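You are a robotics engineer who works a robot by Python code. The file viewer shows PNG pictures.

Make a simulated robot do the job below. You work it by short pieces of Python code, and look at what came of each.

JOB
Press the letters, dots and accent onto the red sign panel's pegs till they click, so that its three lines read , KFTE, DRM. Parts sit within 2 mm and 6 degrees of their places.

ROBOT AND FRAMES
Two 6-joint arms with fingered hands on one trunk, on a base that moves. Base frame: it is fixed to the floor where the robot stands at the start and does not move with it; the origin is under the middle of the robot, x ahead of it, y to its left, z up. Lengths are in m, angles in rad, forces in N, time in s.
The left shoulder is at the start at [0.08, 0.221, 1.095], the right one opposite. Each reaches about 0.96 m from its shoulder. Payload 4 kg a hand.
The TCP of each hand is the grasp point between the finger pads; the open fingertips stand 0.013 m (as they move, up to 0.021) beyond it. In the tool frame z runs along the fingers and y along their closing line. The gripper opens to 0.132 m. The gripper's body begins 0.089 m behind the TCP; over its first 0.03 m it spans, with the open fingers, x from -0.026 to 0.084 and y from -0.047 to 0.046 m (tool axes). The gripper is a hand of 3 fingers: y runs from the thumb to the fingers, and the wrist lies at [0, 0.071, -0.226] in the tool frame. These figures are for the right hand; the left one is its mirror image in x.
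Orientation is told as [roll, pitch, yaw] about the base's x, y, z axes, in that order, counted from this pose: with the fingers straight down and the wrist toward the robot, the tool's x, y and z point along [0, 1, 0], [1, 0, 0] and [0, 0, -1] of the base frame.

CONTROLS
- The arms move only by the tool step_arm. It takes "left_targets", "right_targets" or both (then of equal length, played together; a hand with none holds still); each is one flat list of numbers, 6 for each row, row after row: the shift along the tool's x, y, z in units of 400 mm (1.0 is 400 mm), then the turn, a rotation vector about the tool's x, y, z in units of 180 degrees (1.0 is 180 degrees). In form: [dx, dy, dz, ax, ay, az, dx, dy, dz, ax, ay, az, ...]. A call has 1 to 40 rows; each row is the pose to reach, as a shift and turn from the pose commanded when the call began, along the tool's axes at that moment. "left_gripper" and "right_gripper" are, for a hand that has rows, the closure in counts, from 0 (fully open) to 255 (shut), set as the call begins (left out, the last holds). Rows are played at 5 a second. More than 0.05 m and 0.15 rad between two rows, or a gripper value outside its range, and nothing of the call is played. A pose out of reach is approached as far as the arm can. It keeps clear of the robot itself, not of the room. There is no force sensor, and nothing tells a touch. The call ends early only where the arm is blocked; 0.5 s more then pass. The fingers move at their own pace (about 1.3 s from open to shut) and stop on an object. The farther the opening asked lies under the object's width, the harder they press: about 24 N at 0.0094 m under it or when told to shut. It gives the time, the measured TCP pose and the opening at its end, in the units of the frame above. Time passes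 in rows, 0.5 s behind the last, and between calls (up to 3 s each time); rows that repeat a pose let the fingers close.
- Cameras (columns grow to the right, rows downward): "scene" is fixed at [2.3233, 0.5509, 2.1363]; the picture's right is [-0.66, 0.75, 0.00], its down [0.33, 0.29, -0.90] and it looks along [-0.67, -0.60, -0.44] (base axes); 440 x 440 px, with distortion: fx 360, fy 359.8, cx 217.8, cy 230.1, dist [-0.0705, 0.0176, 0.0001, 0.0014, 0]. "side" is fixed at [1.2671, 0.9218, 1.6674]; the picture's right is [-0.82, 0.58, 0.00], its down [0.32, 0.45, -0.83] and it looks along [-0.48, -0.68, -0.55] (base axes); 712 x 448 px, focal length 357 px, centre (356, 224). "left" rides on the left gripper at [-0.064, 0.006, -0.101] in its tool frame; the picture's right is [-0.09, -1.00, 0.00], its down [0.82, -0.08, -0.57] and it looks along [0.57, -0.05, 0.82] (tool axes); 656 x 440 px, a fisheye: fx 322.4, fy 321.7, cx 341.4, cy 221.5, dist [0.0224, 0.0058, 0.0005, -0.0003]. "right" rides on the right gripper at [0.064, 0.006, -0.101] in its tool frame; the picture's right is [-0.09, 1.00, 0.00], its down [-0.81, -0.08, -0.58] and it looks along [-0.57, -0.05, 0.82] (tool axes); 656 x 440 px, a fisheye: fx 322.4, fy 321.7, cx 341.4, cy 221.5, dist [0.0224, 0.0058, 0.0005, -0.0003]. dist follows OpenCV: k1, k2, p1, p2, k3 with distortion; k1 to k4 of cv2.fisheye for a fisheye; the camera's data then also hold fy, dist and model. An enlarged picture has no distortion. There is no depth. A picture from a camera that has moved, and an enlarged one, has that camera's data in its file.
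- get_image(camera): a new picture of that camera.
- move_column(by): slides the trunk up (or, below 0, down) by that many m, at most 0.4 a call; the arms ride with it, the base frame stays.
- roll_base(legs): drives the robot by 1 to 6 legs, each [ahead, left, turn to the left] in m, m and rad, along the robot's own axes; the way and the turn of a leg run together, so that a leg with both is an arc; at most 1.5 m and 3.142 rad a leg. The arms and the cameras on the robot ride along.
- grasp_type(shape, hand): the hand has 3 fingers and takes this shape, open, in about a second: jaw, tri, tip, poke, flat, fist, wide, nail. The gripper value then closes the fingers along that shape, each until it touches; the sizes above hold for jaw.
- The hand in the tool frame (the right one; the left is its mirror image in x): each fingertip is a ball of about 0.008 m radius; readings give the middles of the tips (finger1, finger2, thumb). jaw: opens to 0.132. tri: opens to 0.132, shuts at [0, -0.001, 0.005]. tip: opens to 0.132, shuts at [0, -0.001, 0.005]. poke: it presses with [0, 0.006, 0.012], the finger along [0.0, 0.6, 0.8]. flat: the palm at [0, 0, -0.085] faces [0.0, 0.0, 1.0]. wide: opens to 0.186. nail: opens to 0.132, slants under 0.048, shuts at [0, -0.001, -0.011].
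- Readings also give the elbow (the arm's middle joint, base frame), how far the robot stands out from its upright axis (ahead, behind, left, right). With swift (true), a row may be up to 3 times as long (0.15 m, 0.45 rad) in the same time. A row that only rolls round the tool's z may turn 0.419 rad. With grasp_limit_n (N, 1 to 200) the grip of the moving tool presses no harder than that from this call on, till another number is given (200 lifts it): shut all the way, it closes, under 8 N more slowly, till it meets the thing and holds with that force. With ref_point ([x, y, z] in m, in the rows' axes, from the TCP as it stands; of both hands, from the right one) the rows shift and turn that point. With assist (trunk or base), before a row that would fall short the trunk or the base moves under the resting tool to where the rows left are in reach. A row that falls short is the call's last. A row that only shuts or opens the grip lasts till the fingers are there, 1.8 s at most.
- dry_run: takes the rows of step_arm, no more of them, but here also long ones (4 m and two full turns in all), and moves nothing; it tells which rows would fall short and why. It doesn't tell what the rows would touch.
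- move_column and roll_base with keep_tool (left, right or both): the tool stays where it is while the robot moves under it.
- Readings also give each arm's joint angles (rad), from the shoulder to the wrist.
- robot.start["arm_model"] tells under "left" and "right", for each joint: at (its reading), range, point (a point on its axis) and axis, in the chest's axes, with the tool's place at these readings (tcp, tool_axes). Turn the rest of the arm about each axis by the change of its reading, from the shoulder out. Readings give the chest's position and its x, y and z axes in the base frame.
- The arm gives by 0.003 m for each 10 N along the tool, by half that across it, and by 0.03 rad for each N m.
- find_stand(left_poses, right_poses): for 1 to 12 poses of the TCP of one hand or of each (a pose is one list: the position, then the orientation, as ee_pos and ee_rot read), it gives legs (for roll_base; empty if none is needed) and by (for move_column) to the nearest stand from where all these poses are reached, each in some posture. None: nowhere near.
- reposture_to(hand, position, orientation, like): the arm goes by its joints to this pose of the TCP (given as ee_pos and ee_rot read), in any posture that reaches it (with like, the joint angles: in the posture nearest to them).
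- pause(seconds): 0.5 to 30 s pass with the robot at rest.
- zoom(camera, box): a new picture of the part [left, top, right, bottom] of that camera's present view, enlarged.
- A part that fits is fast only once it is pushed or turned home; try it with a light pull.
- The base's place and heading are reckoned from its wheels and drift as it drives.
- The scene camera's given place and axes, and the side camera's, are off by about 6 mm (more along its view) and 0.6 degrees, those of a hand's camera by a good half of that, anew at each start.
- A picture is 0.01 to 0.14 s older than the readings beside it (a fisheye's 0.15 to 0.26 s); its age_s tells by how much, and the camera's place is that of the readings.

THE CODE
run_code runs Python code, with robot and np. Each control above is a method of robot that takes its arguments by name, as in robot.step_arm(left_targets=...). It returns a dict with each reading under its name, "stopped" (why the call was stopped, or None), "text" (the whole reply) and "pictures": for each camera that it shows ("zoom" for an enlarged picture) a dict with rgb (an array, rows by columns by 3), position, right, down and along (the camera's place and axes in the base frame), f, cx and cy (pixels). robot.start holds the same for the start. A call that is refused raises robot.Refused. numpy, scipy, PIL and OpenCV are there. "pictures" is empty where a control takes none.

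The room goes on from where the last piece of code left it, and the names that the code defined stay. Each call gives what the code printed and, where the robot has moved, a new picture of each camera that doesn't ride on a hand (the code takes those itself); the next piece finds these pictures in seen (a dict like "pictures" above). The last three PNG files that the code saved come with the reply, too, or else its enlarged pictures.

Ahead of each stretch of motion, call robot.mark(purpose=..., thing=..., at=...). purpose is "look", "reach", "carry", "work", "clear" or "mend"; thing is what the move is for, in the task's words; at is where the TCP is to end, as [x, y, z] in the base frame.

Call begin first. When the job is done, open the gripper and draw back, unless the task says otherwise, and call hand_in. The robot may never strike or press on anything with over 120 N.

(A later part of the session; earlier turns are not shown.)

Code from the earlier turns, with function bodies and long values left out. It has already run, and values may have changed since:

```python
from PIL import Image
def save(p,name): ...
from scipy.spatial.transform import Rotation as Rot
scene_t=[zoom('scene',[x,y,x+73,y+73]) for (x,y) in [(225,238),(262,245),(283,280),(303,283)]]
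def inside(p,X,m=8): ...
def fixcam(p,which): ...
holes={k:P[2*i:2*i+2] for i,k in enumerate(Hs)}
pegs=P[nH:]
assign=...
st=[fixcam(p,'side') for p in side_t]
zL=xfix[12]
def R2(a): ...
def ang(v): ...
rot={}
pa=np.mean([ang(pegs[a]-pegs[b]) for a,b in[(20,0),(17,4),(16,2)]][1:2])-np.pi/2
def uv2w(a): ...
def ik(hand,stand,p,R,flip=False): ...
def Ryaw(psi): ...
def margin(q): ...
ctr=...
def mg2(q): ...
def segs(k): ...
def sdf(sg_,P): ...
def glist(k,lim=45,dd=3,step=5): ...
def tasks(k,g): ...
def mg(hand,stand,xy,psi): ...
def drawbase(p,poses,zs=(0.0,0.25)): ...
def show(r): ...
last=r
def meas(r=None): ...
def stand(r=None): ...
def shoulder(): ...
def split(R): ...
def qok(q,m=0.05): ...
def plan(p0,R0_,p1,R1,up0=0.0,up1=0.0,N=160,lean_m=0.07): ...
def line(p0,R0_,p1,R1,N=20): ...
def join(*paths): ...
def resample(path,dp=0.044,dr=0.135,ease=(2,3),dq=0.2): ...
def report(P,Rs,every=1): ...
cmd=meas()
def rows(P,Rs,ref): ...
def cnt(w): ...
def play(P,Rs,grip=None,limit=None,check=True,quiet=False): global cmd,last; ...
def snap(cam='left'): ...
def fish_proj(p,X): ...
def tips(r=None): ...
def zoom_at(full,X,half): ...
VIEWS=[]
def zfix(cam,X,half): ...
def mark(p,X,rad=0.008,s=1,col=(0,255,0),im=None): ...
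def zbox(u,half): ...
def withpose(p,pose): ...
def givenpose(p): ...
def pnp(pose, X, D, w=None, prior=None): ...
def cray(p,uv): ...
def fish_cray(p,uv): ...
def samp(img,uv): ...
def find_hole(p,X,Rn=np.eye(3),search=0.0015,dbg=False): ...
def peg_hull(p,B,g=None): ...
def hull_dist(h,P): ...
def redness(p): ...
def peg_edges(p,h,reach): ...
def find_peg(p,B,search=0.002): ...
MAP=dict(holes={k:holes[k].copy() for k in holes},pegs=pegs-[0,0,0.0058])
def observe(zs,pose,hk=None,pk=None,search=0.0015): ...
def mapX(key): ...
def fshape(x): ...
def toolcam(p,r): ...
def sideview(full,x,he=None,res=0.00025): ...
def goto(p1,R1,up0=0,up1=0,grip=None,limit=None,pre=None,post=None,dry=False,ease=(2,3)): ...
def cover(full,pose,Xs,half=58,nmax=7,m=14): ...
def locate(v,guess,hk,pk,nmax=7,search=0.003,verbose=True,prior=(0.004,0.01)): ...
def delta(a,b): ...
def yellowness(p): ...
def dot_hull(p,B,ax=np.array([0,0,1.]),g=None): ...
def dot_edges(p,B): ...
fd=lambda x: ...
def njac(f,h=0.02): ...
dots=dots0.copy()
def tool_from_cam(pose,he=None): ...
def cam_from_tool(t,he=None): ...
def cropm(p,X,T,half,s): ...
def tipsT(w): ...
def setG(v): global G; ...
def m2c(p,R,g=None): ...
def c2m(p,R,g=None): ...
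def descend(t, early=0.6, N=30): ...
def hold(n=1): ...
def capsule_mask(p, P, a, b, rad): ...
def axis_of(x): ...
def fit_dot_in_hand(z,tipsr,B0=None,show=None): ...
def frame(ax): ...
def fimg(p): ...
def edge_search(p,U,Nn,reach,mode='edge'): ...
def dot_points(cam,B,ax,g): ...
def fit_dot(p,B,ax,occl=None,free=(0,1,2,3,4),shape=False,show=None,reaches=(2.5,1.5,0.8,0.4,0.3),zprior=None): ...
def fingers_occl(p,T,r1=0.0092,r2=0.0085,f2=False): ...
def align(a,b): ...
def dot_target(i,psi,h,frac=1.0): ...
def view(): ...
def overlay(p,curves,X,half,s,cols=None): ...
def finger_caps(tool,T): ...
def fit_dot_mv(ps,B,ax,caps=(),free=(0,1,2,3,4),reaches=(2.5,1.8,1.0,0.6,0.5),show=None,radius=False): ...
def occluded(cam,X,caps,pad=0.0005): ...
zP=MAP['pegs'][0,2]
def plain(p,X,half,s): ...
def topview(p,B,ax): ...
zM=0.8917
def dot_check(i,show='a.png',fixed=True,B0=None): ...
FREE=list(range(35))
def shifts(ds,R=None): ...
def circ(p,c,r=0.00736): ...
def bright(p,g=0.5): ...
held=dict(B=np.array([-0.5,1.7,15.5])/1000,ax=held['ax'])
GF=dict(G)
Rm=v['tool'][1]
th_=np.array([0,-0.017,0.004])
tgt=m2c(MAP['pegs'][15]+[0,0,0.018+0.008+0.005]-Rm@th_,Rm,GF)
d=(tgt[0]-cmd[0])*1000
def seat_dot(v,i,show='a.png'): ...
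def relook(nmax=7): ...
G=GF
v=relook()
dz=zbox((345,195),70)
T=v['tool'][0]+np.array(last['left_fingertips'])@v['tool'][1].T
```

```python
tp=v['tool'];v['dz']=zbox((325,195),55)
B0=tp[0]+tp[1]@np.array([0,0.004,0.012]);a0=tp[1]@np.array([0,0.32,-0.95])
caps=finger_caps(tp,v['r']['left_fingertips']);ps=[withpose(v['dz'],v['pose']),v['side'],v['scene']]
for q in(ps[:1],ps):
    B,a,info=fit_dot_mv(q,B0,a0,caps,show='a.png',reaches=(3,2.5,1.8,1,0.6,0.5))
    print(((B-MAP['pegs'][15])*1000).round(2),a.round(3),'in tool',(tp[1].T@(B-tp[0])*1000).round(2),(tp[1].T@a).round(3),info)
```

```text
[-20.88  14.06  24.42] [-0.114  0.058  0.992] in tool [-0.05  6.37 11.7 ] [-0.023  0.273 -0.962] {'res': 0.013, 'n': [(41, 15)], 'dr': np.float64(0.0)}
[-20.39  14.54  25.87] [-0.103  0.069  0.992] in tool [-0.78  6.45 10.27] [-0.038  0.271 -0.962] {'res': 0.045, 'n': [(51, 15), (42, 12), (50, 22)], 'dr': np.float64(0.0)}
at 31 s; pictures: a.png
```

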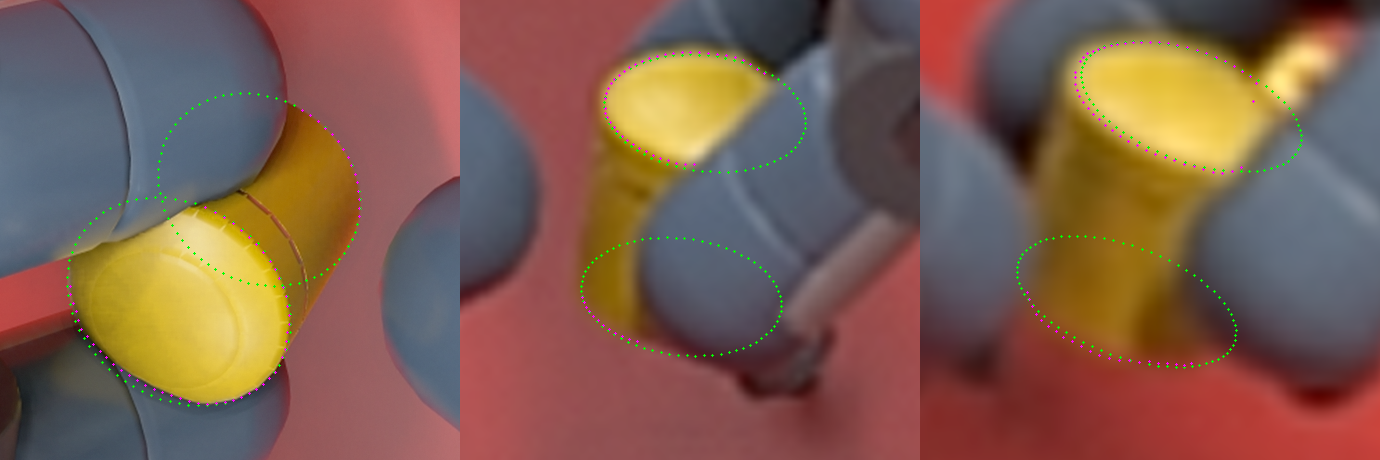

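```python
ax=np.array([-0.03,0.19,-0.98]);held=dict(B=np.array([-0.4,6.4,11.2])/1000,ax=ax/np.linalg.norm(ax))
G['pc']=G['pm']+np.array([0.0048,-0.0085,-0.004])
t=m2c(*dot_target(15,145,0.014));d=(t[0]-cmd[0])*1000;print(d)
robot.mark(purpose='mend',thing='dot',at=[float(x) for x in t[0]-[0,0,0.012]])
play(*resample(descend(t,early=0.8),dp=0.012,ease=(1.5,2.5)))
held['ax']=np.array([-0.03,0.272,-0.962])
v,out=dot_check(15)
```

```text
[ 20.057  -14.4413 -13.4089]
rows 5 stopped None t 32.5 pos [0.7396 0.0258 0.9255] err mm [-1.7  0.7  1.1] rot err [ 0.1   0.12 -0.03] w 0.0136 chest 1.4406
tool in map [0.7361 0.0336 0.9265] yaw 144.88 lean [7.92 8.32] cmd-map mm [ 5.2 -8.5 -2.2] [-0.13 -0.18  0.1 ]
hand rel peg [ 1.08 -0.28 11.56] [-0.033  0.018  0.999] in tool [-0.97  4.84 11.57] {'res': 0.051, 'n': [(55, 16)], 'dr': np.float64(0.0)}
all rel peg [ 1.41  0.   12.45] [-0.024  0.023  0.999] in tool [-1.41  4.91 10.69] {'res': 0.094, 'n': [(55, 16), (45, 9), (48, 20)], 'dr': np.float64(0.0)}
pegs seen 17 tips [[-0.0121, 0.0128, 0.004], [0.0115, 0.009, 0.0044], [0.0, -0.0108, 0.0009]]
at 34 s; pictures: scene, side, a.png
```

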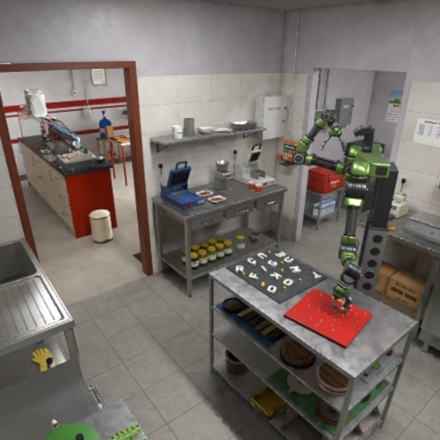

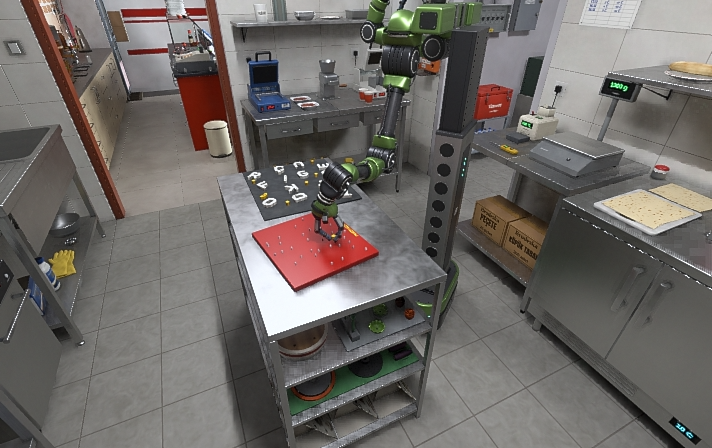

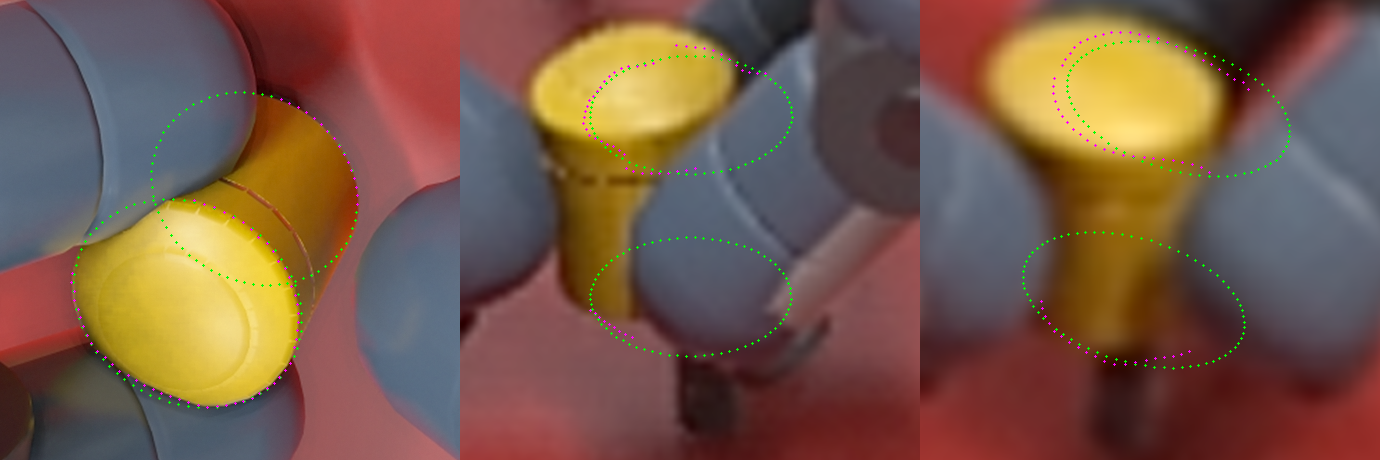

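```python
held=dict(B=np.array([-0.5,2.0,10.5])/1000,ax=np.array([-0.03,0.12,-0.99]))
v,out=dot_check(15)
save(v['dz'],'b.png')
```

```text
tool in map [0.7361 0.0338 0.9266] yaw 144.88 lean [7.95 8.34] cmd-map mm [ 5.2 -8.7 -2.2] [-0.16 -0.2   0.1 ]
hand rel peg [ 2.02 -2.57 13.02] [ 0.054 -0.09   0.994] in tool [0.39 2.98 9.74] {'res': 0.03, 'n': [(69, 13)], 'dr': np.float64(0.0)}
all rel peg [ 2.23 -2.21 13.65] [ 0.063 -0.097  0.993] in tool [-0.04  3.13  9.14] {'res': 0.048, 'n': [(70, 13), (71, 13), (71, 20)], 'dr': np.float64(0.0)}
pegs seen 15 tips [[-0.0121, 0.0128, 0.004], [0.0115, 0.009, 0.0044], [0.0, -0.0108, 0.0009]]
at 34 s; pictures: a.png, b.png
```

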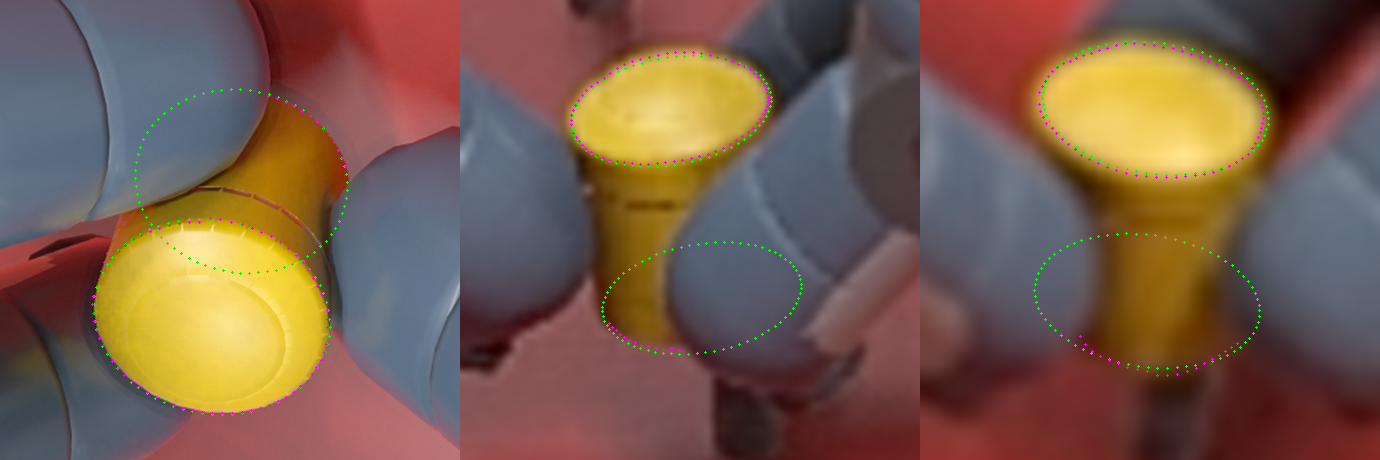

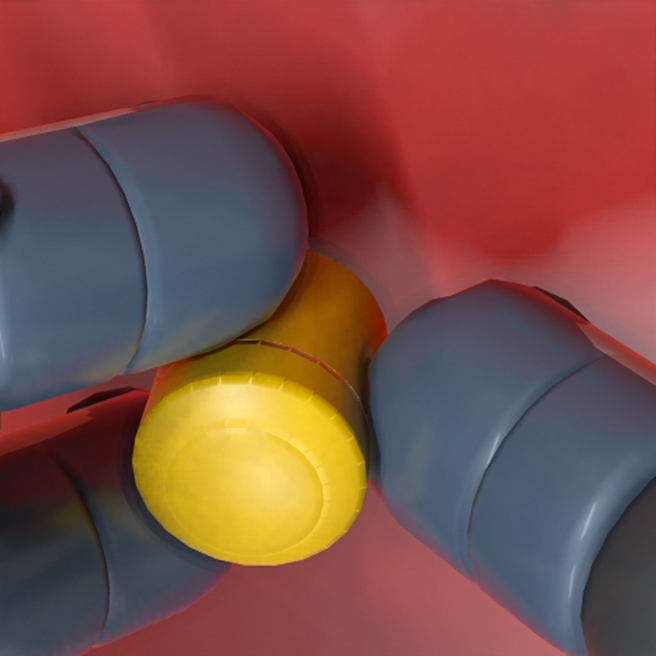

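```python
tp=v['tool'];Bw=(out['hand'][0]+out['all'][0])/2;aw=(out['hand'][1]+out['all'][1])/2;aw/=np.linalg.norm(aw)
held=dict(B=tp[1].T@(Bw-tp[0]),ax=tp[1].T@aw)
t1=m2c(*dot_target(15,145,0.0133));t2=m2c(*dot_target(15,145,0.0045))
Pa,Ra=line(*cmd,*t1,N=4)
P_=np.vstack([Pa[1:],t1[0]-[0,0,0.002],t1[0]-[0,0,0.0055],t2[0]+[0,0,0.0006],t2[0]]);Rs_=Ra[1:]+[t1[1]]*4
play(P_,Rs_)
v,out=dot_check(15)
```

```text
rows 7 stopped None t 35.7 pos [0.7363 0.0292 0.9177] err mm [-2.3  0.9  1.7] rot err [0.22 0.15 0.11] w 0.0143 chest 1.4406
tool in map [0.7325 0.0374 0.9196] yaw 145.18 lean [2.59 5.01] cmd-map mm [ 6.1 -9.1 -3.6] [-0.2  -0.2  -0.07]
hand rel peg [-0.2   0.31  6.14] [ 0.036 -0.016  0.999] in tool [-0.12  2.45  9.1 ] {'res': 0.028, 'n': [(69, 15)], 'dr': np.float64(0.0)}
all rel peg [-0.2   0.36  6.13] [ 0.035 -0.021  0.999] in tool [-0.16  2.48  9.11] {'res': 0.036, 'n': [(69, 15), (70, 15), (70, 18)], 'dr': np.float64(0.0)}
pegs seen 17 tips [[-0.0113, 0.0121, 0.0046], [0.0119, 0.0106, 0.0035], [-0.001, -0.0106, 0.0008]]
at 36 s; pictures: scene, side, a.png
```

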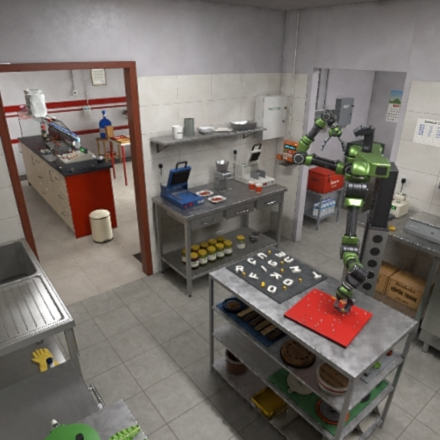

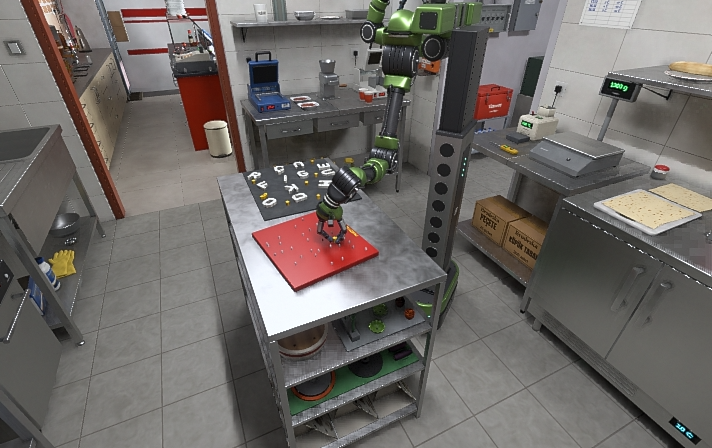

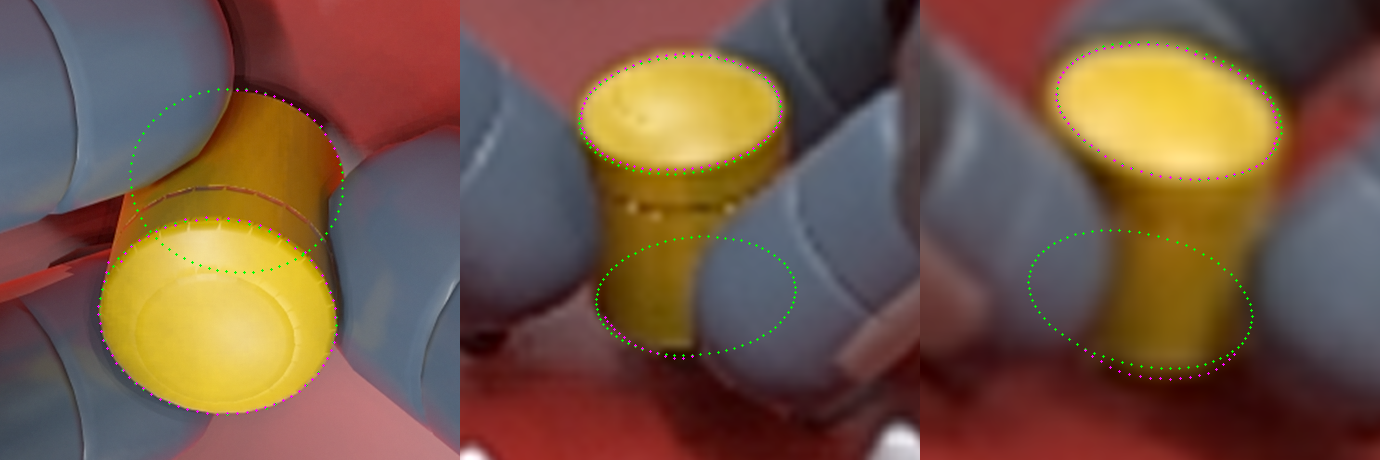

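```python
yv=cmd[1][:,1]*np.array([1,1,0])
play(*shifts([yv*1.0,yv*1.5+[0,0,0.5]]),grip=cnt(0.023))
v=relook();seat_dot(v,15)
save(v['dz'],'b.png')
```

```text
rows 2 stopped None t 36.6 pos [0.735  0.0304 0.9198] err mm [-2.4  1.2  3.3] rot err [0.22 0.15 0.11] w 0.0219 chest 1.4406
tool in map [0.7314 0.0377 0.9199] yaw 145.20 lean [2.54 5.  ] cmd-map mm [ 6.  -8.5 -3.4] [-0.16 -0.2  -0.09]
pegs seen 14 tips [[-0.0112, 0.0195, 0.0053], [0.0111, 0.0193, 0.0048], [0.0, -0.0197, 0.0038]]
hand z [0.  0.  0.5] [0. 0. 1.] {'res': 0.053, 'n': [(69, 26)], 'dr': np.float64(0.0)}
fixed z [0.   0.   1.38] [0. 0. 1.] {'res': 0.042, 'n': [(70, 32), (71, 32)], 'dr': np.float64(0.0)}
all [0.41 0.57 1.9 ] [0.015 0.015 1.   ] {'res': 0.042, 'n': [(69, 26), (70, 31), (72, 32)], 'dr': np.float64(0.0)}
at 37 s; pictures: scene, side, a.png, b.png
```

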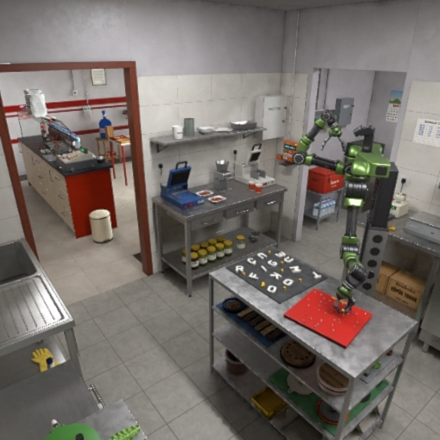

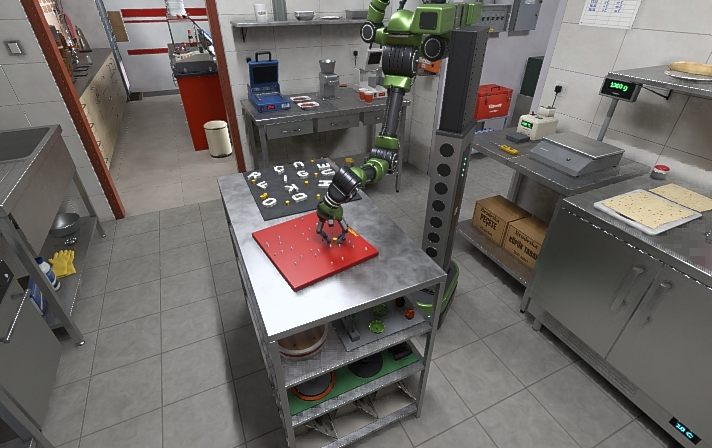

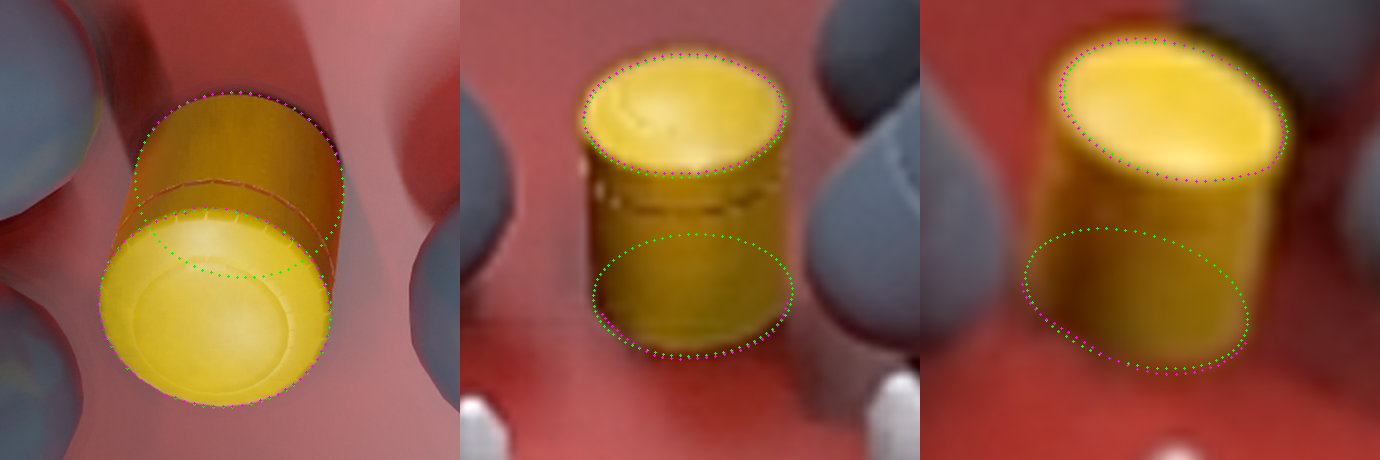

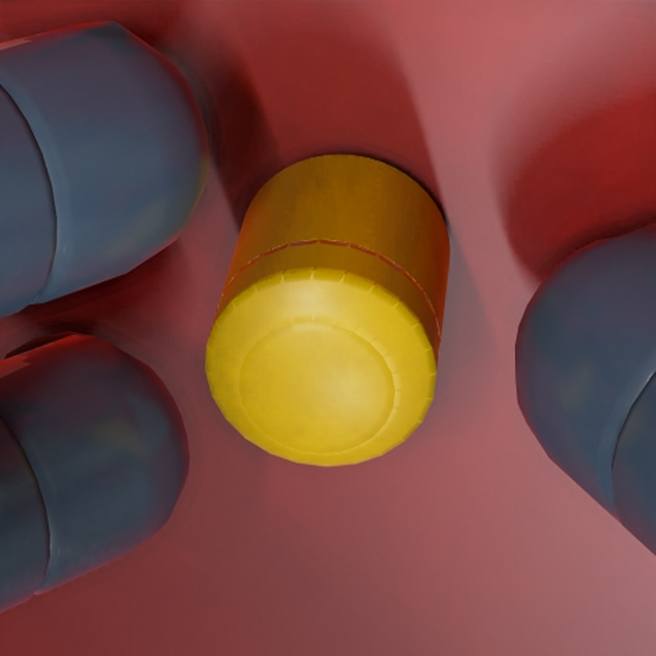

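```python
def smooth_path(W,R0_,R1,N=60):
    from scipy.interpolate import PchipInterpolator
    W=np.array(W);c=np.r_[0,np.cumsum(np.linalg.norm(np.diff(W,axis=0),axis=1))];s=np.linspace(0,1,N);P=PchipInterpolator(c/c[-1],W)(s)
    rv=Rot.from_matrix(R1@R0_.T).as_rotvec();h=np.clip((s-0.15)/0.5,0,1);h=3*h**2-2*h**3
    return P,[Rot.from_rotvec(rv*x).as_matrix()@R0_ for x in h]
Rm=Ryaw(np.radians(145));th_=np.array([0,-0.0197,0.0038])
top=lambda h: m2c(MAP['pegs'][15]+[0,0,h]-Rm@th_,Rm)
W=[cmd[0],cmd[0]+[0,0,0.016],(cmd[0]*0.6+top(0.033)[0]*0.4)*[1,1,0]+[0,0,top(0.033)[0][2]],top(0.032)[0],top(0.028)[0]]
P_,Rs_=resample(smooth_path(W,cmd[1],top(0)[1]),dp=0.012,ease=(1,1.5))
P_=np.vstack([P_,top(0.024)[0],top(0.021)[0],top(0.019)[0],top(0.0185)[0]]);Rs_=list(Rs_)+[Rs_[-1]]*4
robot.mark(purpose='work',thing='dot',at=[float(x) for x in top(0.026)[0]])
play(P_,Rs_)
v=relook();seat_dot(v,15)
print('thumb rel peg',(v['tool'][0]+v['tool'][1]@np.array(last['left_fingertips'][2])-MAP['pegs'][15])*1000)
```

```text
rows 9 stopped None t 39.0 pos [0.7178 0.042  0.9336] err mm [-2.1  0.1 10.1] rot err [-0.09 -0.75 -0.  ] w 0.0245 chest 1.4398
tool in map [0.715  0.0499 0.9345] yaw 144.82 lean [-0.01 -0.78] cmd-map mm [  4.9  -8.  -11. ] [-0.14  0.58  0.08]
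pegs seen 15 tips [[-0.0112, 0.0195, 0.0053], [0.0111, 0.0193, 0.0048], [0.0003, -0.0206, 0.0034]]
hand z [ 0.    0.   -0.25] [0. 0. 1.] {'res': 0.081, 'n': [(33, 26)], 'dr': np.float64(0.0)}
fixed z [0.   0.   0.56] [0. 0. 1.] {'res': 0.072, 'n': [(25, 32), (22, 32)], 'dr': np.float64(0.0)}
all [0.14 0.38 0.88] [0.015 0.022 1.   ] {'res': 0.038, 'n': [(31, 26), (29, 32), (24, 32)], 'dr': np.float64(0.0)}
thumb rel peg [ 1.7188 -1.2312 26.7134]
at 39 s; pictures: scene, side, a.png
```

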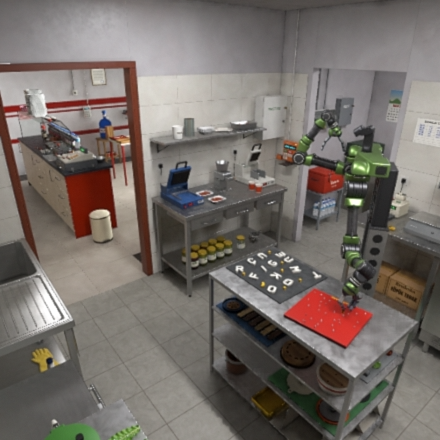

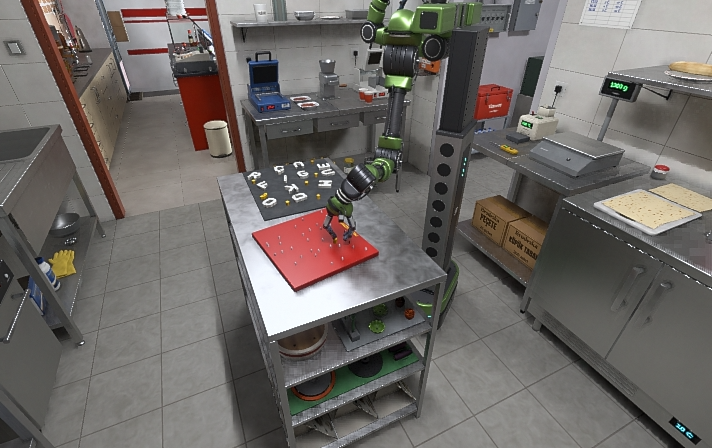

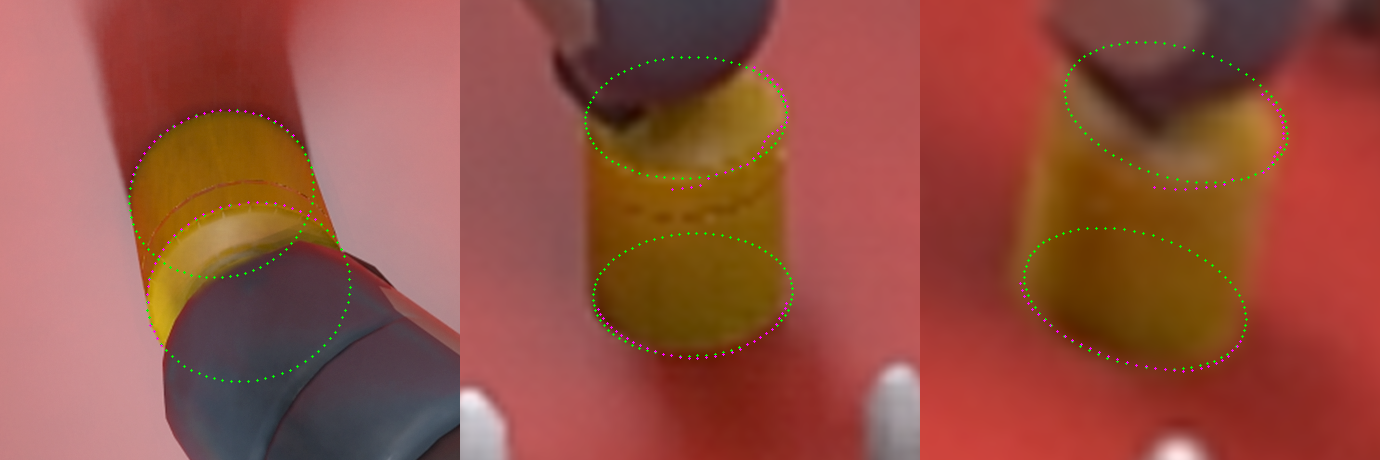

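```python
G['pc']=G['pm']+np.array([0.0055,-0.0085,-0.0035]);G['dR']=np.eye(3)
gp=lambda h: m2c(MAP['pegs'][15]+[0,0,h+0.0045]-Rm@[0,0.002,0],Rm)
W=[cmd[0],cmd[0]+[0,0,0.0115],(cmd[0]*0.3+gp(0.03)[0]*0.7)*[1,1,0]+[0,0,gp(0.030)[0][2]],gp(0.024)[0],gp(0.013)[0]]
robot.mark(purpose='work',thing='dot',at=[float(x) for x in gp(0.013)[0]])
play(*resample(smooth_path(W,cmd[1],Rm),dp=0.012,ease=(1,2)))
v=relook();seat_dot(v,15)
r=play(*hold(1),grip=255,limit=3);print(r['left_fingertips'])
play(*shifts([(0,0,2),(0,0,4),(0,0,4.5)]))
v=relook();seat_dot(v,15,'b.png')
```

```text
rows 5 stopped None t 40.5 pos [0.7354 0.0303 0.9204] err mm [-1.7  0.9  1.8] rot err [-0.1  -0.14 -0.1 ] w 0.0227 chest 1.4391
tool in map [0.7319 0.0373 0.923 ] yaw 144.90 lean [-0.04  0.01] cmd-map mm [ 5.3 -7.9 -4.4] [ 0.04 -0.01  0.1 ]
pegs seen 11 tips [[-0.0112, 0.0195, 0.0053], [0.0111, 0.0193, 0.0048], [-0.0001, -0.0207, 0.0037]]
hand z [ 0.    0.   -0.35] [0. 0. 1.] {'res': 0.044, 'n': [(69, 26)], 'dr': np.float64(0.0)}
fixed z [0.   0.   0.45] [0. 0. 1.] {'res': 0.035, 'n': [(70, 32), (71, 32)], 'dr': np.float64(0.0)}
all [0.16 0.36 0.77] [0.019 0.017 1.   ] {'res': 0.045, 'n': [(69, 25), (70, 31), (72, 32)], 'dr': np.float64(0.0)}
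rows 1 stopped None t 41.9 pos [0.7357 0.0303 0.9204] err mm [-1.4  0.9  1.8] rot err [-0.   -0.21 -0.1 ] w 0.0044 chest 1.4391
[[-0.012, 0.0104, 0.0062], [0.0124, 0.0111, 0.0067], [0.0, -0.0119, 0.0037]]
rows 3 stopped None t 42.7 pos [0.7352 0.0289 0.9242] err mm [-1.9 -0.5  1.1] rot err [-0.   -0.21 -0.1 ] w 0.0043 chest 1.4406
tool in map [0.7313 0.0372 0.923 ] yaw 144.88 lean [-0.07  0.01] cmd-map mm [ 5.8 -7.9  0.1] [ 0.07 -0.01  0.12]
pegs seen 13 tips [[-0.0119, 0.011, 0.0065], [0.0129, 0.0093, 0.0054], [0.0, -0.0119, 0.0037]]
hand z [ 0.    0.   -0.37] [0. 0. 1.] {'res': 0.087, 'n': [(50, 12)], 'dr': np.float64(0.0)}
fixed z [0.   0.   0.56] [0. 0. 1.] {'res': 0.034, 'n': [(50, 20), (55, 32)], 'dr': np.float64(0.0)}
all [0.24 0.25 0.93] [0.01  0.039 0.999] {'res': 0.038, 'n': [(48, 11), (49, 20), (53, 32)], 'dr': np.float64(0.0)}
at 43 s; pictures: scene, side, a.png, b.png
```

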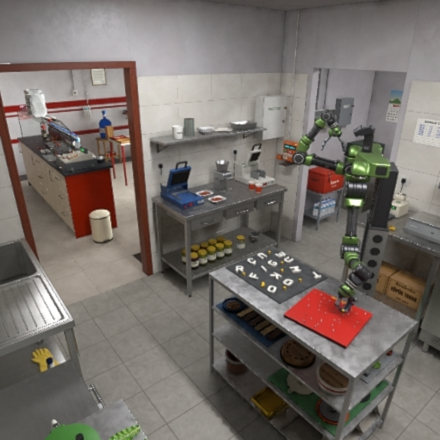

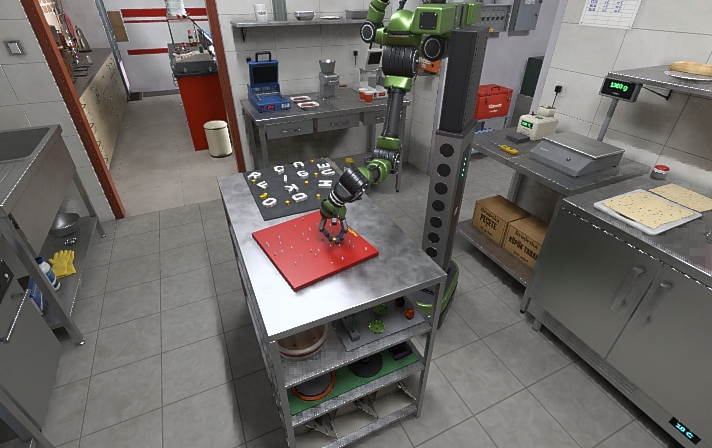

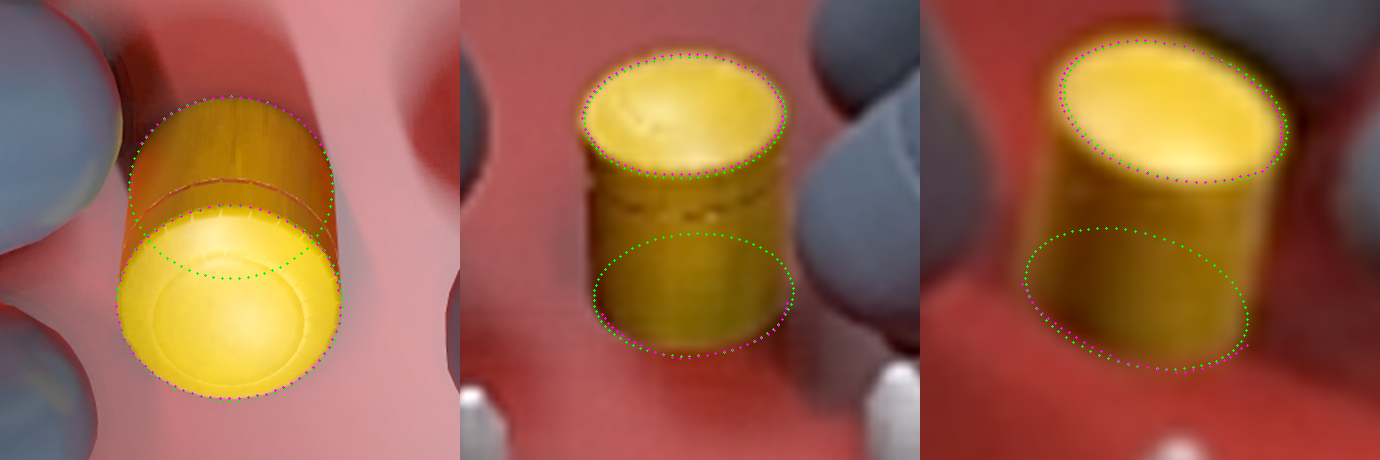

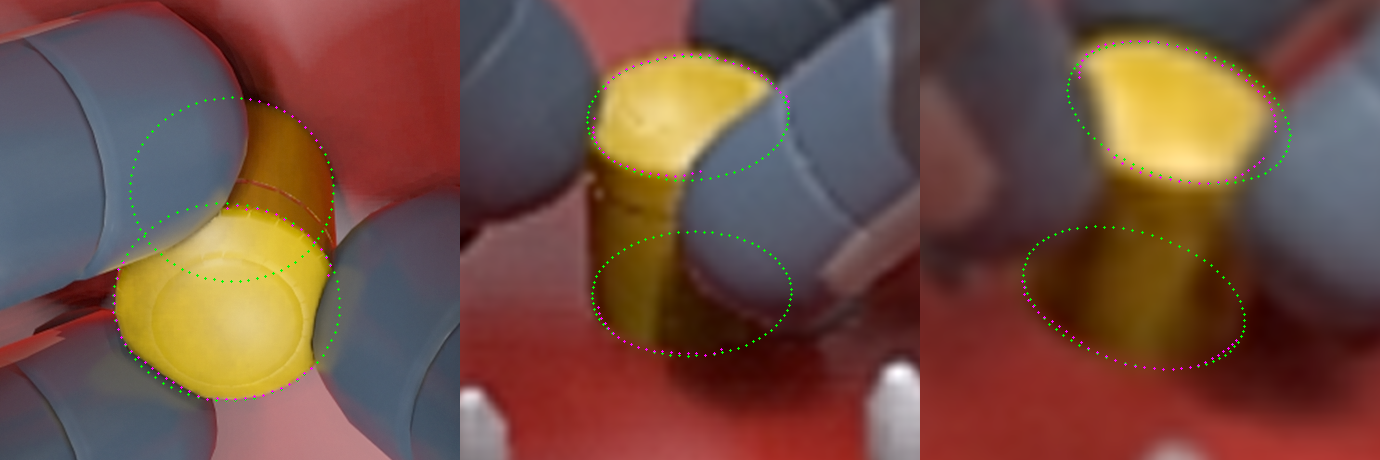

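```python
v=relook();seat_dot(v,15,'b.png');print(v['full']['position'],v['pose'][0])
for vv in VIEWS[2:]:
    if 'pose' in vv: print(((vv['full']['position']-vv['pose'][0])*1000).round(1),vv['r']['clock'],end=' | ')
```

```text
tool in map [0.7313 0.0372 0.9229] yaw 144.90 lean [-0.05 -0.15] cmd-map mm [ 5.9 -7.9  0.2] [0.05 0.15 0.1 ]
pegs seen 13 tips [[-0.0119, 0.011, 0.0065], [0.0129, 0.0093, 0.0054], [0.0, -0.0119, 0.0037]]
hand z [ 0.    0.   -0.37] [0. 0. 1.] {'res': 0.083, 'n': [(49, 12)], 'dr': np.float64(0.0)}
fixed z [0.   0.   0.57] [0. 0. 1.] {'res': 0.036, 'n': [(50, 20), (56, 32)], 'dr': np.float64(0.0)}
all [0.21 0.35 0.94] [0.01  0.033 0.999] {'res': 0.036, 'n': [(48, 11), (50, 20), (53, 32)], 'dr': np.float64(0.0)}
[0.7657 0.0847 1.0255] [0.7632 0.0951 1.0252]
[  2.9 -12.3  -3.6] 17.6 | [  4.3 -11.8  -2.3] 20.2 | [ 2.3 -8.9 -5.4] 22.8 | [ 2.  -8.9 -5.4] 22.8 | [  2.9 -10.1  -2.9] 23.8 | [ 2.6 -9.1 -3.4] 25.0 | [ 2.6 -9.9 -1.1] 25.7 | [ 3.3 -9.5 -2.4] 29.0 | [  3.6 -10.7  -1.5] 31.0 | [ 2.9 -9.7 -1.4] 32.5 | [ 2.7 -9.6 -1.3] 32.5 | [  3.3 -10.7  -2.6] 35.7 | [ 3.  -9.2 -2.4] 36.6 | [ 3.2 -9.7 -0.7] 39.0 | [ 2.3 -9.5 -1.7] 40.5 | [  2.1 -10.5   0.3] 42.7 | [  2.5 -10.4   0.3] 42.7 |
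at 43 s; pictures: b.png
```

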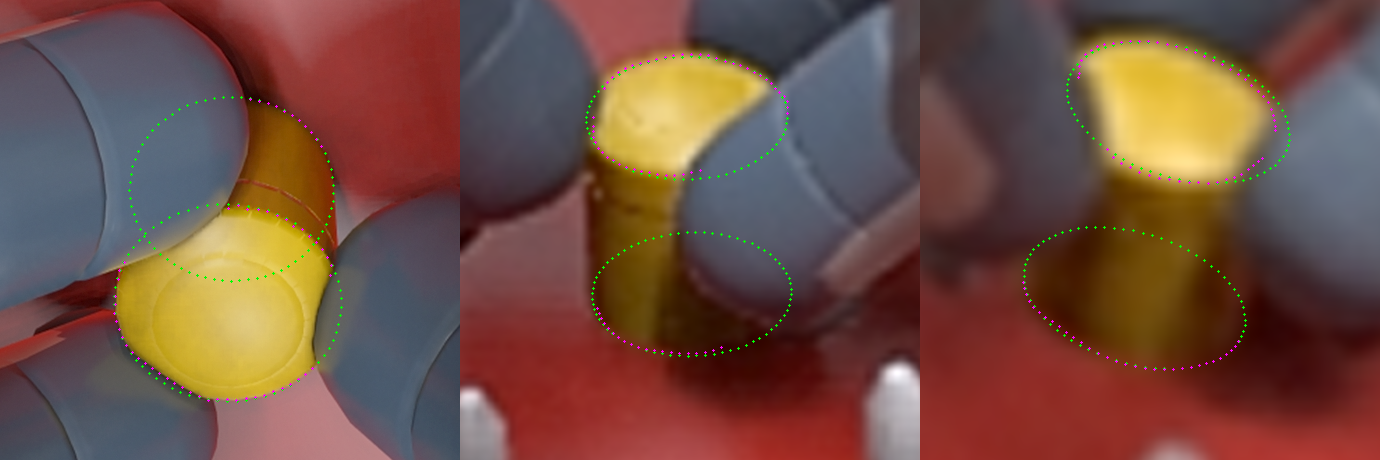

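```python
sct=[fixcam(p,'scene') for p in scene_t]
for n in range(1,7):
    ps=[max(st[:2],key=lambda p:inside(p,dots[n],25)),max(sct,key=lambda p:inside(p,dots[n],25))]
    B,a,info=fit_dot_mv(ps,dots[n],np.array([0,0,1.]),free=(0,1,2));print(n,B,((B-dots[n])*1000).round(1),info)
    B,a,info=fit_dot_mv(ps,np.r_[B[:2],zM],np.array([0,0,1.]),free=(0,1));dots[n]=B
LP={}  # letter pose on the mat: centre, direction of its up
for k,(i,j) in assign.items():
    pl=pegs[28,:2]+uv2w(pa)@np.array(ctr[k])/1000
    LP[k]=(holes[k].mean(0)[:2]+R2(-rot[k])@(pl-(pegs[i]+pegs[j])[:2]/2),pa-rot[k],pl)
ONMAT=set(assign);DOTS_MAT=set(range(1,7));DOT_PEGS={15}
def obstacles(skip=()):
    ob=[]
    for k in assign:
        if k in skip: continue
        c,a=(LP[k][0],LP[k][1]) if k in ONMAT else (LP[k][2],pa)
        ob.append((k,lambda P,k=k,c=c,a=a:sdf(segs(k),(P-c)@uv2w(a)*1000)[0]/1000,zL if k in ONMAT else zP+0.0138))
    for n in DOTS_MAT:
        if ('d',n) not in skip: ob.append((('d',n),lambda P,n=n:np.linalg.norm(P-dots[n,:2],axis=1)-0.0074,zM+0.018))
    for i in DOT_PEGS:
        if ('p',i) not in skip: ob.append((('D',i),lambda P,i=i:np.linalg.norm(P-pegs[i,:2],axis=1)-0.0074,zP+0.018))
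    for i in FREE:
        if ('p',i) not in skip: ob.append((('p',i),lambda P,i=i:np.linalg.norm(P-pegs[i,:2],axis=1)-0.0024,zP+0.0095))
    return ob
def clearance(tool,w,skip=(),n=3):
    caps=finger_caps(tool,tipsT(w));out=[]
    for nm,f,H in obstacles(skip):
        best=(9,None)
        for ci in(0,3,6):
            a,b,r=caps[ci];r=0.008;P=a+np.linspace(0,1,9)[:,None]*(b-a)
            d=np.hypot(np.clip(f(P[:,:2]),0,None),np.clip(P[:,2]-H,0,None))-r
            if d.min()<best[0]:best=(d.min(),'f1 f2 th'.split()[ci//3])
        out.append((round(float(best[0])*1000,1),nm,best[1]))
    return sorted(out,key=lambda o:o[0])[:n]
def dot_grasp(n,psi,h=0.0135):
    R=Ryaw(np.radians(psi));return dots[n]+[0,0,h+0.0045]-R@[0,0.002,0],R
for n in range(1,7):
    az=np.degrees(ang(dots[n,:2]-shoulder()))
    for rel in(110,130,150):
        t=dot_grasp(n,az+rel);print(n,round(az+rel),clearance(t,0.026,[('d',n)],2),round(mg2(ik('left',stand(),*m2c(*t))),2))
for i in(17,4,5,24,25,30):
    for psi in(135,145,160):
        R=Ryaw(np.radians(psi));t=(MAP['pegs'][i]+[0,0,0.018]-R@[0,0.002,0],R)
        print('peg',i,psi,clearance(t,0.023,[('p',i)],2),round(mg2(ik('left',stand(),*m2c(*t))),2))
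```

```text
1 [ 0.7385 -0.3221  0.8916] [-0.4 -1.4 -0.1] {'res': 0.043, 'n': [(71, 32), (70, 32)], 'dr': np.float64(0.0)}
2 [ 0.6027 -0.2952  0.8911] [-1.6 -3.  -0.6] {'res': 0.043, 'n': [(70, 32), (70, 32)], 'dr': np.float64(0.0)}
3 [ 0.5822 -0.4384  0.8916] [-1.  -2.2 -0.1] {'res': 0.044, 'n': [(71, 32), (70, 31)], 'dr': np.float64(0.0)}
4 [ 0.5007 -0.4908  0.8917] [-1.3 -2.6 -0. ] {'res': 0.054, 'n': [(70, 32), (70, 31)], 'dr': np.float64(0.0)}
5 [ 0.4387 -0.635   0.8917] [-1.1 -2.8 -0. ] {'res': 0.038, 'n': [(71, 32), (72, 32)], 'dr': np.float64(0.0)}
6 [ 0.7789 -0.5973  0.8915] [-0.7 -3.1 -0.2] {'res': 0.033, 'n': [(71, 32), (70, 32)], 'dr': np.float64(0.0)}
1 93 [(18.3, 'D', 'f2'), (27.3, 'O', 'th')] 0.38
1 113 [(10.7, 'D', 'f2'), (19.0, 'O', 'th')] 0.58
1 133 [(4.1, 'D', 'f2'), (14.4, 'O', 'th')] 0.45
2 90 [(34.5, 'D', 'th'), (64.4, 'M', 'th')] 0.3
2 110 [(25.3, 'D', 'th'), (64.6, 'T', 'f2')] 0.51
2 130 [(17.1, 'D', 'th'), (61.5, 'T', 'f2')] 0.46
3 69 [(30.9, 'G', 'th'), (31.8, 'K', 'f1')] 0.32
3 89 [(29.3, 'M', 'f2'), (33.4, 'G', 'th')] 0.52
3 109 [(28.2, 'M', 'f2'), (40.1, 'K', 'th')] 0.46
4 55 [(18.9, 'U2', 'th'), (23.0, 'G', 'f1')] 0.31
4 75 [(18.1, 'U2', 'f2'), (26.2, 'G', 'th')] 0.52
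4 95 [(10.8, 'U2', 'f2'), (17.6, 'G', 'th')] 0.47
5 39 [(20.4, 'E', 'f2'), (22.2, 'U1', 'f1')] 0.38
5 59 [(15.2, 'E', 'f2'), (27.9, 'U1', 'f1')] 0.57
5 79 [(14.6, 'E', 'f2'), (34.7, 'U1', 'f1')] 0.47
6 70 [(0.4, 'R', 'th'), (8.1, 'F', 'f2')] 0.12
6 90 [(8.1, 'F', 'f2'), (8.3, 'R', 'th')] 0.28
6 110 [(9.0, 'F', 'f1'), (16.7, 'R', 'th')] 0.37
peg 17 135 [(1.8, ('p', 18), 'th'), (6.2, ('D', 15), 'th')] 0.12
peg 17 145 [(-0.0, ('p', 18), 'th'), (8.6, ('p', 16), 'f2')] 0.13
peg 17 160 [(0.7, ('p', 18), 'th'), (9.7, ('p', 16), 'f2')] 0.14
peg 4 135 [(0.8, ('p', 5), 'f1'), (10.2, ('p', 2), 'f2')] 0.43
peg 4 145 [(3.4, ('p', 5), 'f1'), (8.8, ('p', 2), 'f2')] 0.45
peg 4 160 [(8.4, ('p', 5), 'f1'), (8.9, ('p', 2), 'f2')] 0.44
peg 5 135 [(9.2, ('p', 3), 'f2'), (11.7, ('p', 4), 'th')] 0.37
peg 5 145 [(8.5, ('p', 3), 'f2'), (10.0, ('p', 8), 'th')] 0.38
peg 5 160 [(8.6, ('p', 8), 'th'), (9.6, ('p', 3), 'f2')] 0.41
peg 24 135 [(0.8, ('p', 25), 'f1'), (1.6, ('p', 23), 'f2')] 0.26
peg 24 145 [(3.3, ('p', 23), 'f1'), (3.4, ('p', 25), 'f1')] 0.27
peg 24 160 [(-1.5, ('p', 23), 'f1'), (8.4, ('p', 25), 'f1')] 0.29
peg 25 135 [(8.8, ('p', 23), 'f2'), (11.7, ('p', 24), 'th')] 0.22
peg 25 145 [(5.3, ('p', 23), 'f2'), (14.7, ('p', 26), 'th')] 0.22
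peg 25 160 [(0.2, ('p', 23), 'f2'), (14.1, ('p', 26), 'th')] 0.24
peg 30 135 [(-2.1, ('p', 29), 'f2'), (29.7, ('p', 28), 'f2')] 0.13
peg 30 145 [(-3.1, ('p', 29), 'f2'), (27.8, ('p', 28), 'f2')] 0.21
peg 30 160 [(-1.2, ('p', 29), 'f2'), (27.1, ('p', 28), 'f2')] 0.29
at 43 s; pictures: none, as the robot has not moved
```

```python
from scipy.spatial.transform import Slerp
def resample(path,dp=0.044,dr=0.135,head=(0.35,0.7),tail=(0.7,0.33,0.09,0.012,0.001),dq=0.2,**kw):
    P,Rs=path;Rr=Rot.from_matrix(np.array(Rs));st_=stand()
    Q=[ik('left',st_,p,R) for p,R in zip(P,Rs)]
    dQ=np.array([0 if (a is None or b is None) else np.abs(a-b).max() for a,b in zip(Q[:-1],Q[1:])])
    c=np.maximum.reduce([np.linalg.norm(np.diff(P,axis=0),axis=1)/dp,(Rr[1:]*Rr[:-1].inv()).magnitude()/dr,dQ/dq])+1e-9
    c=np.r_[0,np.cumsum(c)];n=max(1,len(tail)-1)
    while True:
        v=np.ones(n)
        for i,h in enumerate(head[:n]):v[i]=min(v[i],h)
        for i,h in enumerate(tail[::-1][:n]):v[n-1-i]=min(v[n-1-i],h)
        if v.sum()>=c[-1]*0.97:break
        n+=1
    t=np.minimum(np.cumsum(v)/v.sum()*c[-1],c[-1]);t[-1]=c[-1]
    return np.array([np.interp(t,c,P[:,i]) for i in range(3)]).T,list(Slerp(c,Rr)(t).as_matrix())
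def cat(*a): return np.vstack([x[0] for x in a]),[R for x in a for R in x[1]]
OFFS=[(np.array([0.822,-0.293]),np.array([5.6,-11.2,-4.5])),(np.array([0.732,0.037]),np.array([5.7,-8.6,-2.8]))]
def predict(xy):
    X=np.array([o[0] for o in OFFS]);Y=np.array([o[1] for o in OFFS]);pr=lambda x:np.c_[np.atleast_2d(x)*8,np.zeros(len(np.atleast_2d(x)))]
    k=lambda A,B:100+25*((A-[0.65,-0.2])@(B-[0.65,-0.2]).T)+0.6*np.exp(-((A[:,None]-B[None])**2).sum(-1)/(2*0.12**2))
    x=np.atleast_2d(xy);return (pr(x)+k(x,X)@np.linalg.solve(k(X,X)+0.4*np.eye(len(X)),Y-pr(X)))[0]/1000
def blind(p,R): return p+predict(p[:2]),R
def useblind(p):
    global G
    G=dict(pm=np.array(p),pc=p+predict(p[:2]),dR=np.eye(3))
def learn(v): OFFS.append((v['tool'][0][:2].copy(),(v['cmd'][0]-v['tool'][0])*1000))
def travel(t,grip=None,limit=None,rise=0.02,up0=0.04,up1=0.04,wait=0,dry=False):
    pre=line(cmd[0],cmd[1],cmd[0]+[0,0,rise],cmd[1],N=6)
    path=join(pre,plan(pre[0][-1],cmd[1],t[0],t[1],up0,up1))
    rs=resample(path,head=(0.2,0.5,0.8))
    if wait: rs=cat((np.array([cmd[0]+[0,0,0.0003*(i+1)] for i in range(wait)]),[cmd[1]]*wait),rs)
    if dry: report(*rs,2);print(robot.dry_run(left_targets=rows(*rs,cmd))['text'][:400]);return
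    if len(rs[0])>40:
        play(rs[0][:30],rs[1][:30],grip,limit);return play(rs[0][30:],rs[1][30:])
    return play(*rs,grip,limit)
def matHK(): return [(k,j) for k in ONMAT for j in(0,1)]
def fl(x): return [float(a) for a in x]
def reach_dot(n,psi,wait=1):
    g=dot_grasp(n,psi);hov=(g[0]+[0,0,0.026],g[1]);t=blind(*hov)
    robot.mark(purpose='reach',thing='dot',at=fl(blind(*g)[0]))
    travel(t,grip=cnt(0.023) if abs(last['left_gripper_width']-0.023)>0.004 else None,wait=wait)
    useblind(hov[0]);v=view();locate(v,cam_from_tool(c2m(*cmd)),matHK(),FREE,nmax=5,search=0.003,verbose=True,prior=(0.003,0.004));setG(v)
    v['dz']=zoom_at(withpose(v['full'],v['pose']),dots[n]+[0,0,0.008],55)
    B,a,info=fit_dot_mv([withpose(v['dz'],v['pose'])],dots[n],np.array([0,0,1.]),finger_caps(v['tool'],last['left_fingertips']),free=(0,1),show='a.png')
    print('dot seen off by mm',((B-dots[n])*1000).round(2),info,'hover off by',((v['tool'][0]-hov[0])*1000).round(1));v['B']=B
    if len(v['ob'])>=4: learn(v)
    return v
robot.mark(purpose='clear',thing='dot',at=fl(cmd[0]+[0,0,0.02]))
PSI=113;v=reach_dot(1,PSI)
```

```text
rows 16 stopped None t 46.9 pos [ 0.7401 -0.3337  0.931 ] err mm [-4.3  1.5 -0.4] rot err [ 0.26 -0.02 -0.01] w 0.022 chest 1.4394
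seen br.0:0.07 br.1:0.02 D.1:0.07 K.0:0.06 O.0:0.08 O.1:0.06 F.0:0.08 F.1:0.06 br.1:0.01 C.0:0.05 R.1:0.04
tool in map [ 0.7384 -0.3228  0.9337] yaw 113.00 lean [ 0.36 -0.03] cmd-map mm [  6.  -12.4  -2.3] [-0.36  0.03  0.  ]
dot seen off by mm [-0.   -0.31  0.  ] {'res': 0.045, 'n': [(69, 24)], 'dr': np.float64(0.0)} hover off by [-0.9  1.  -2. ]
at 47 s; pictures: scene, side, a.png
```

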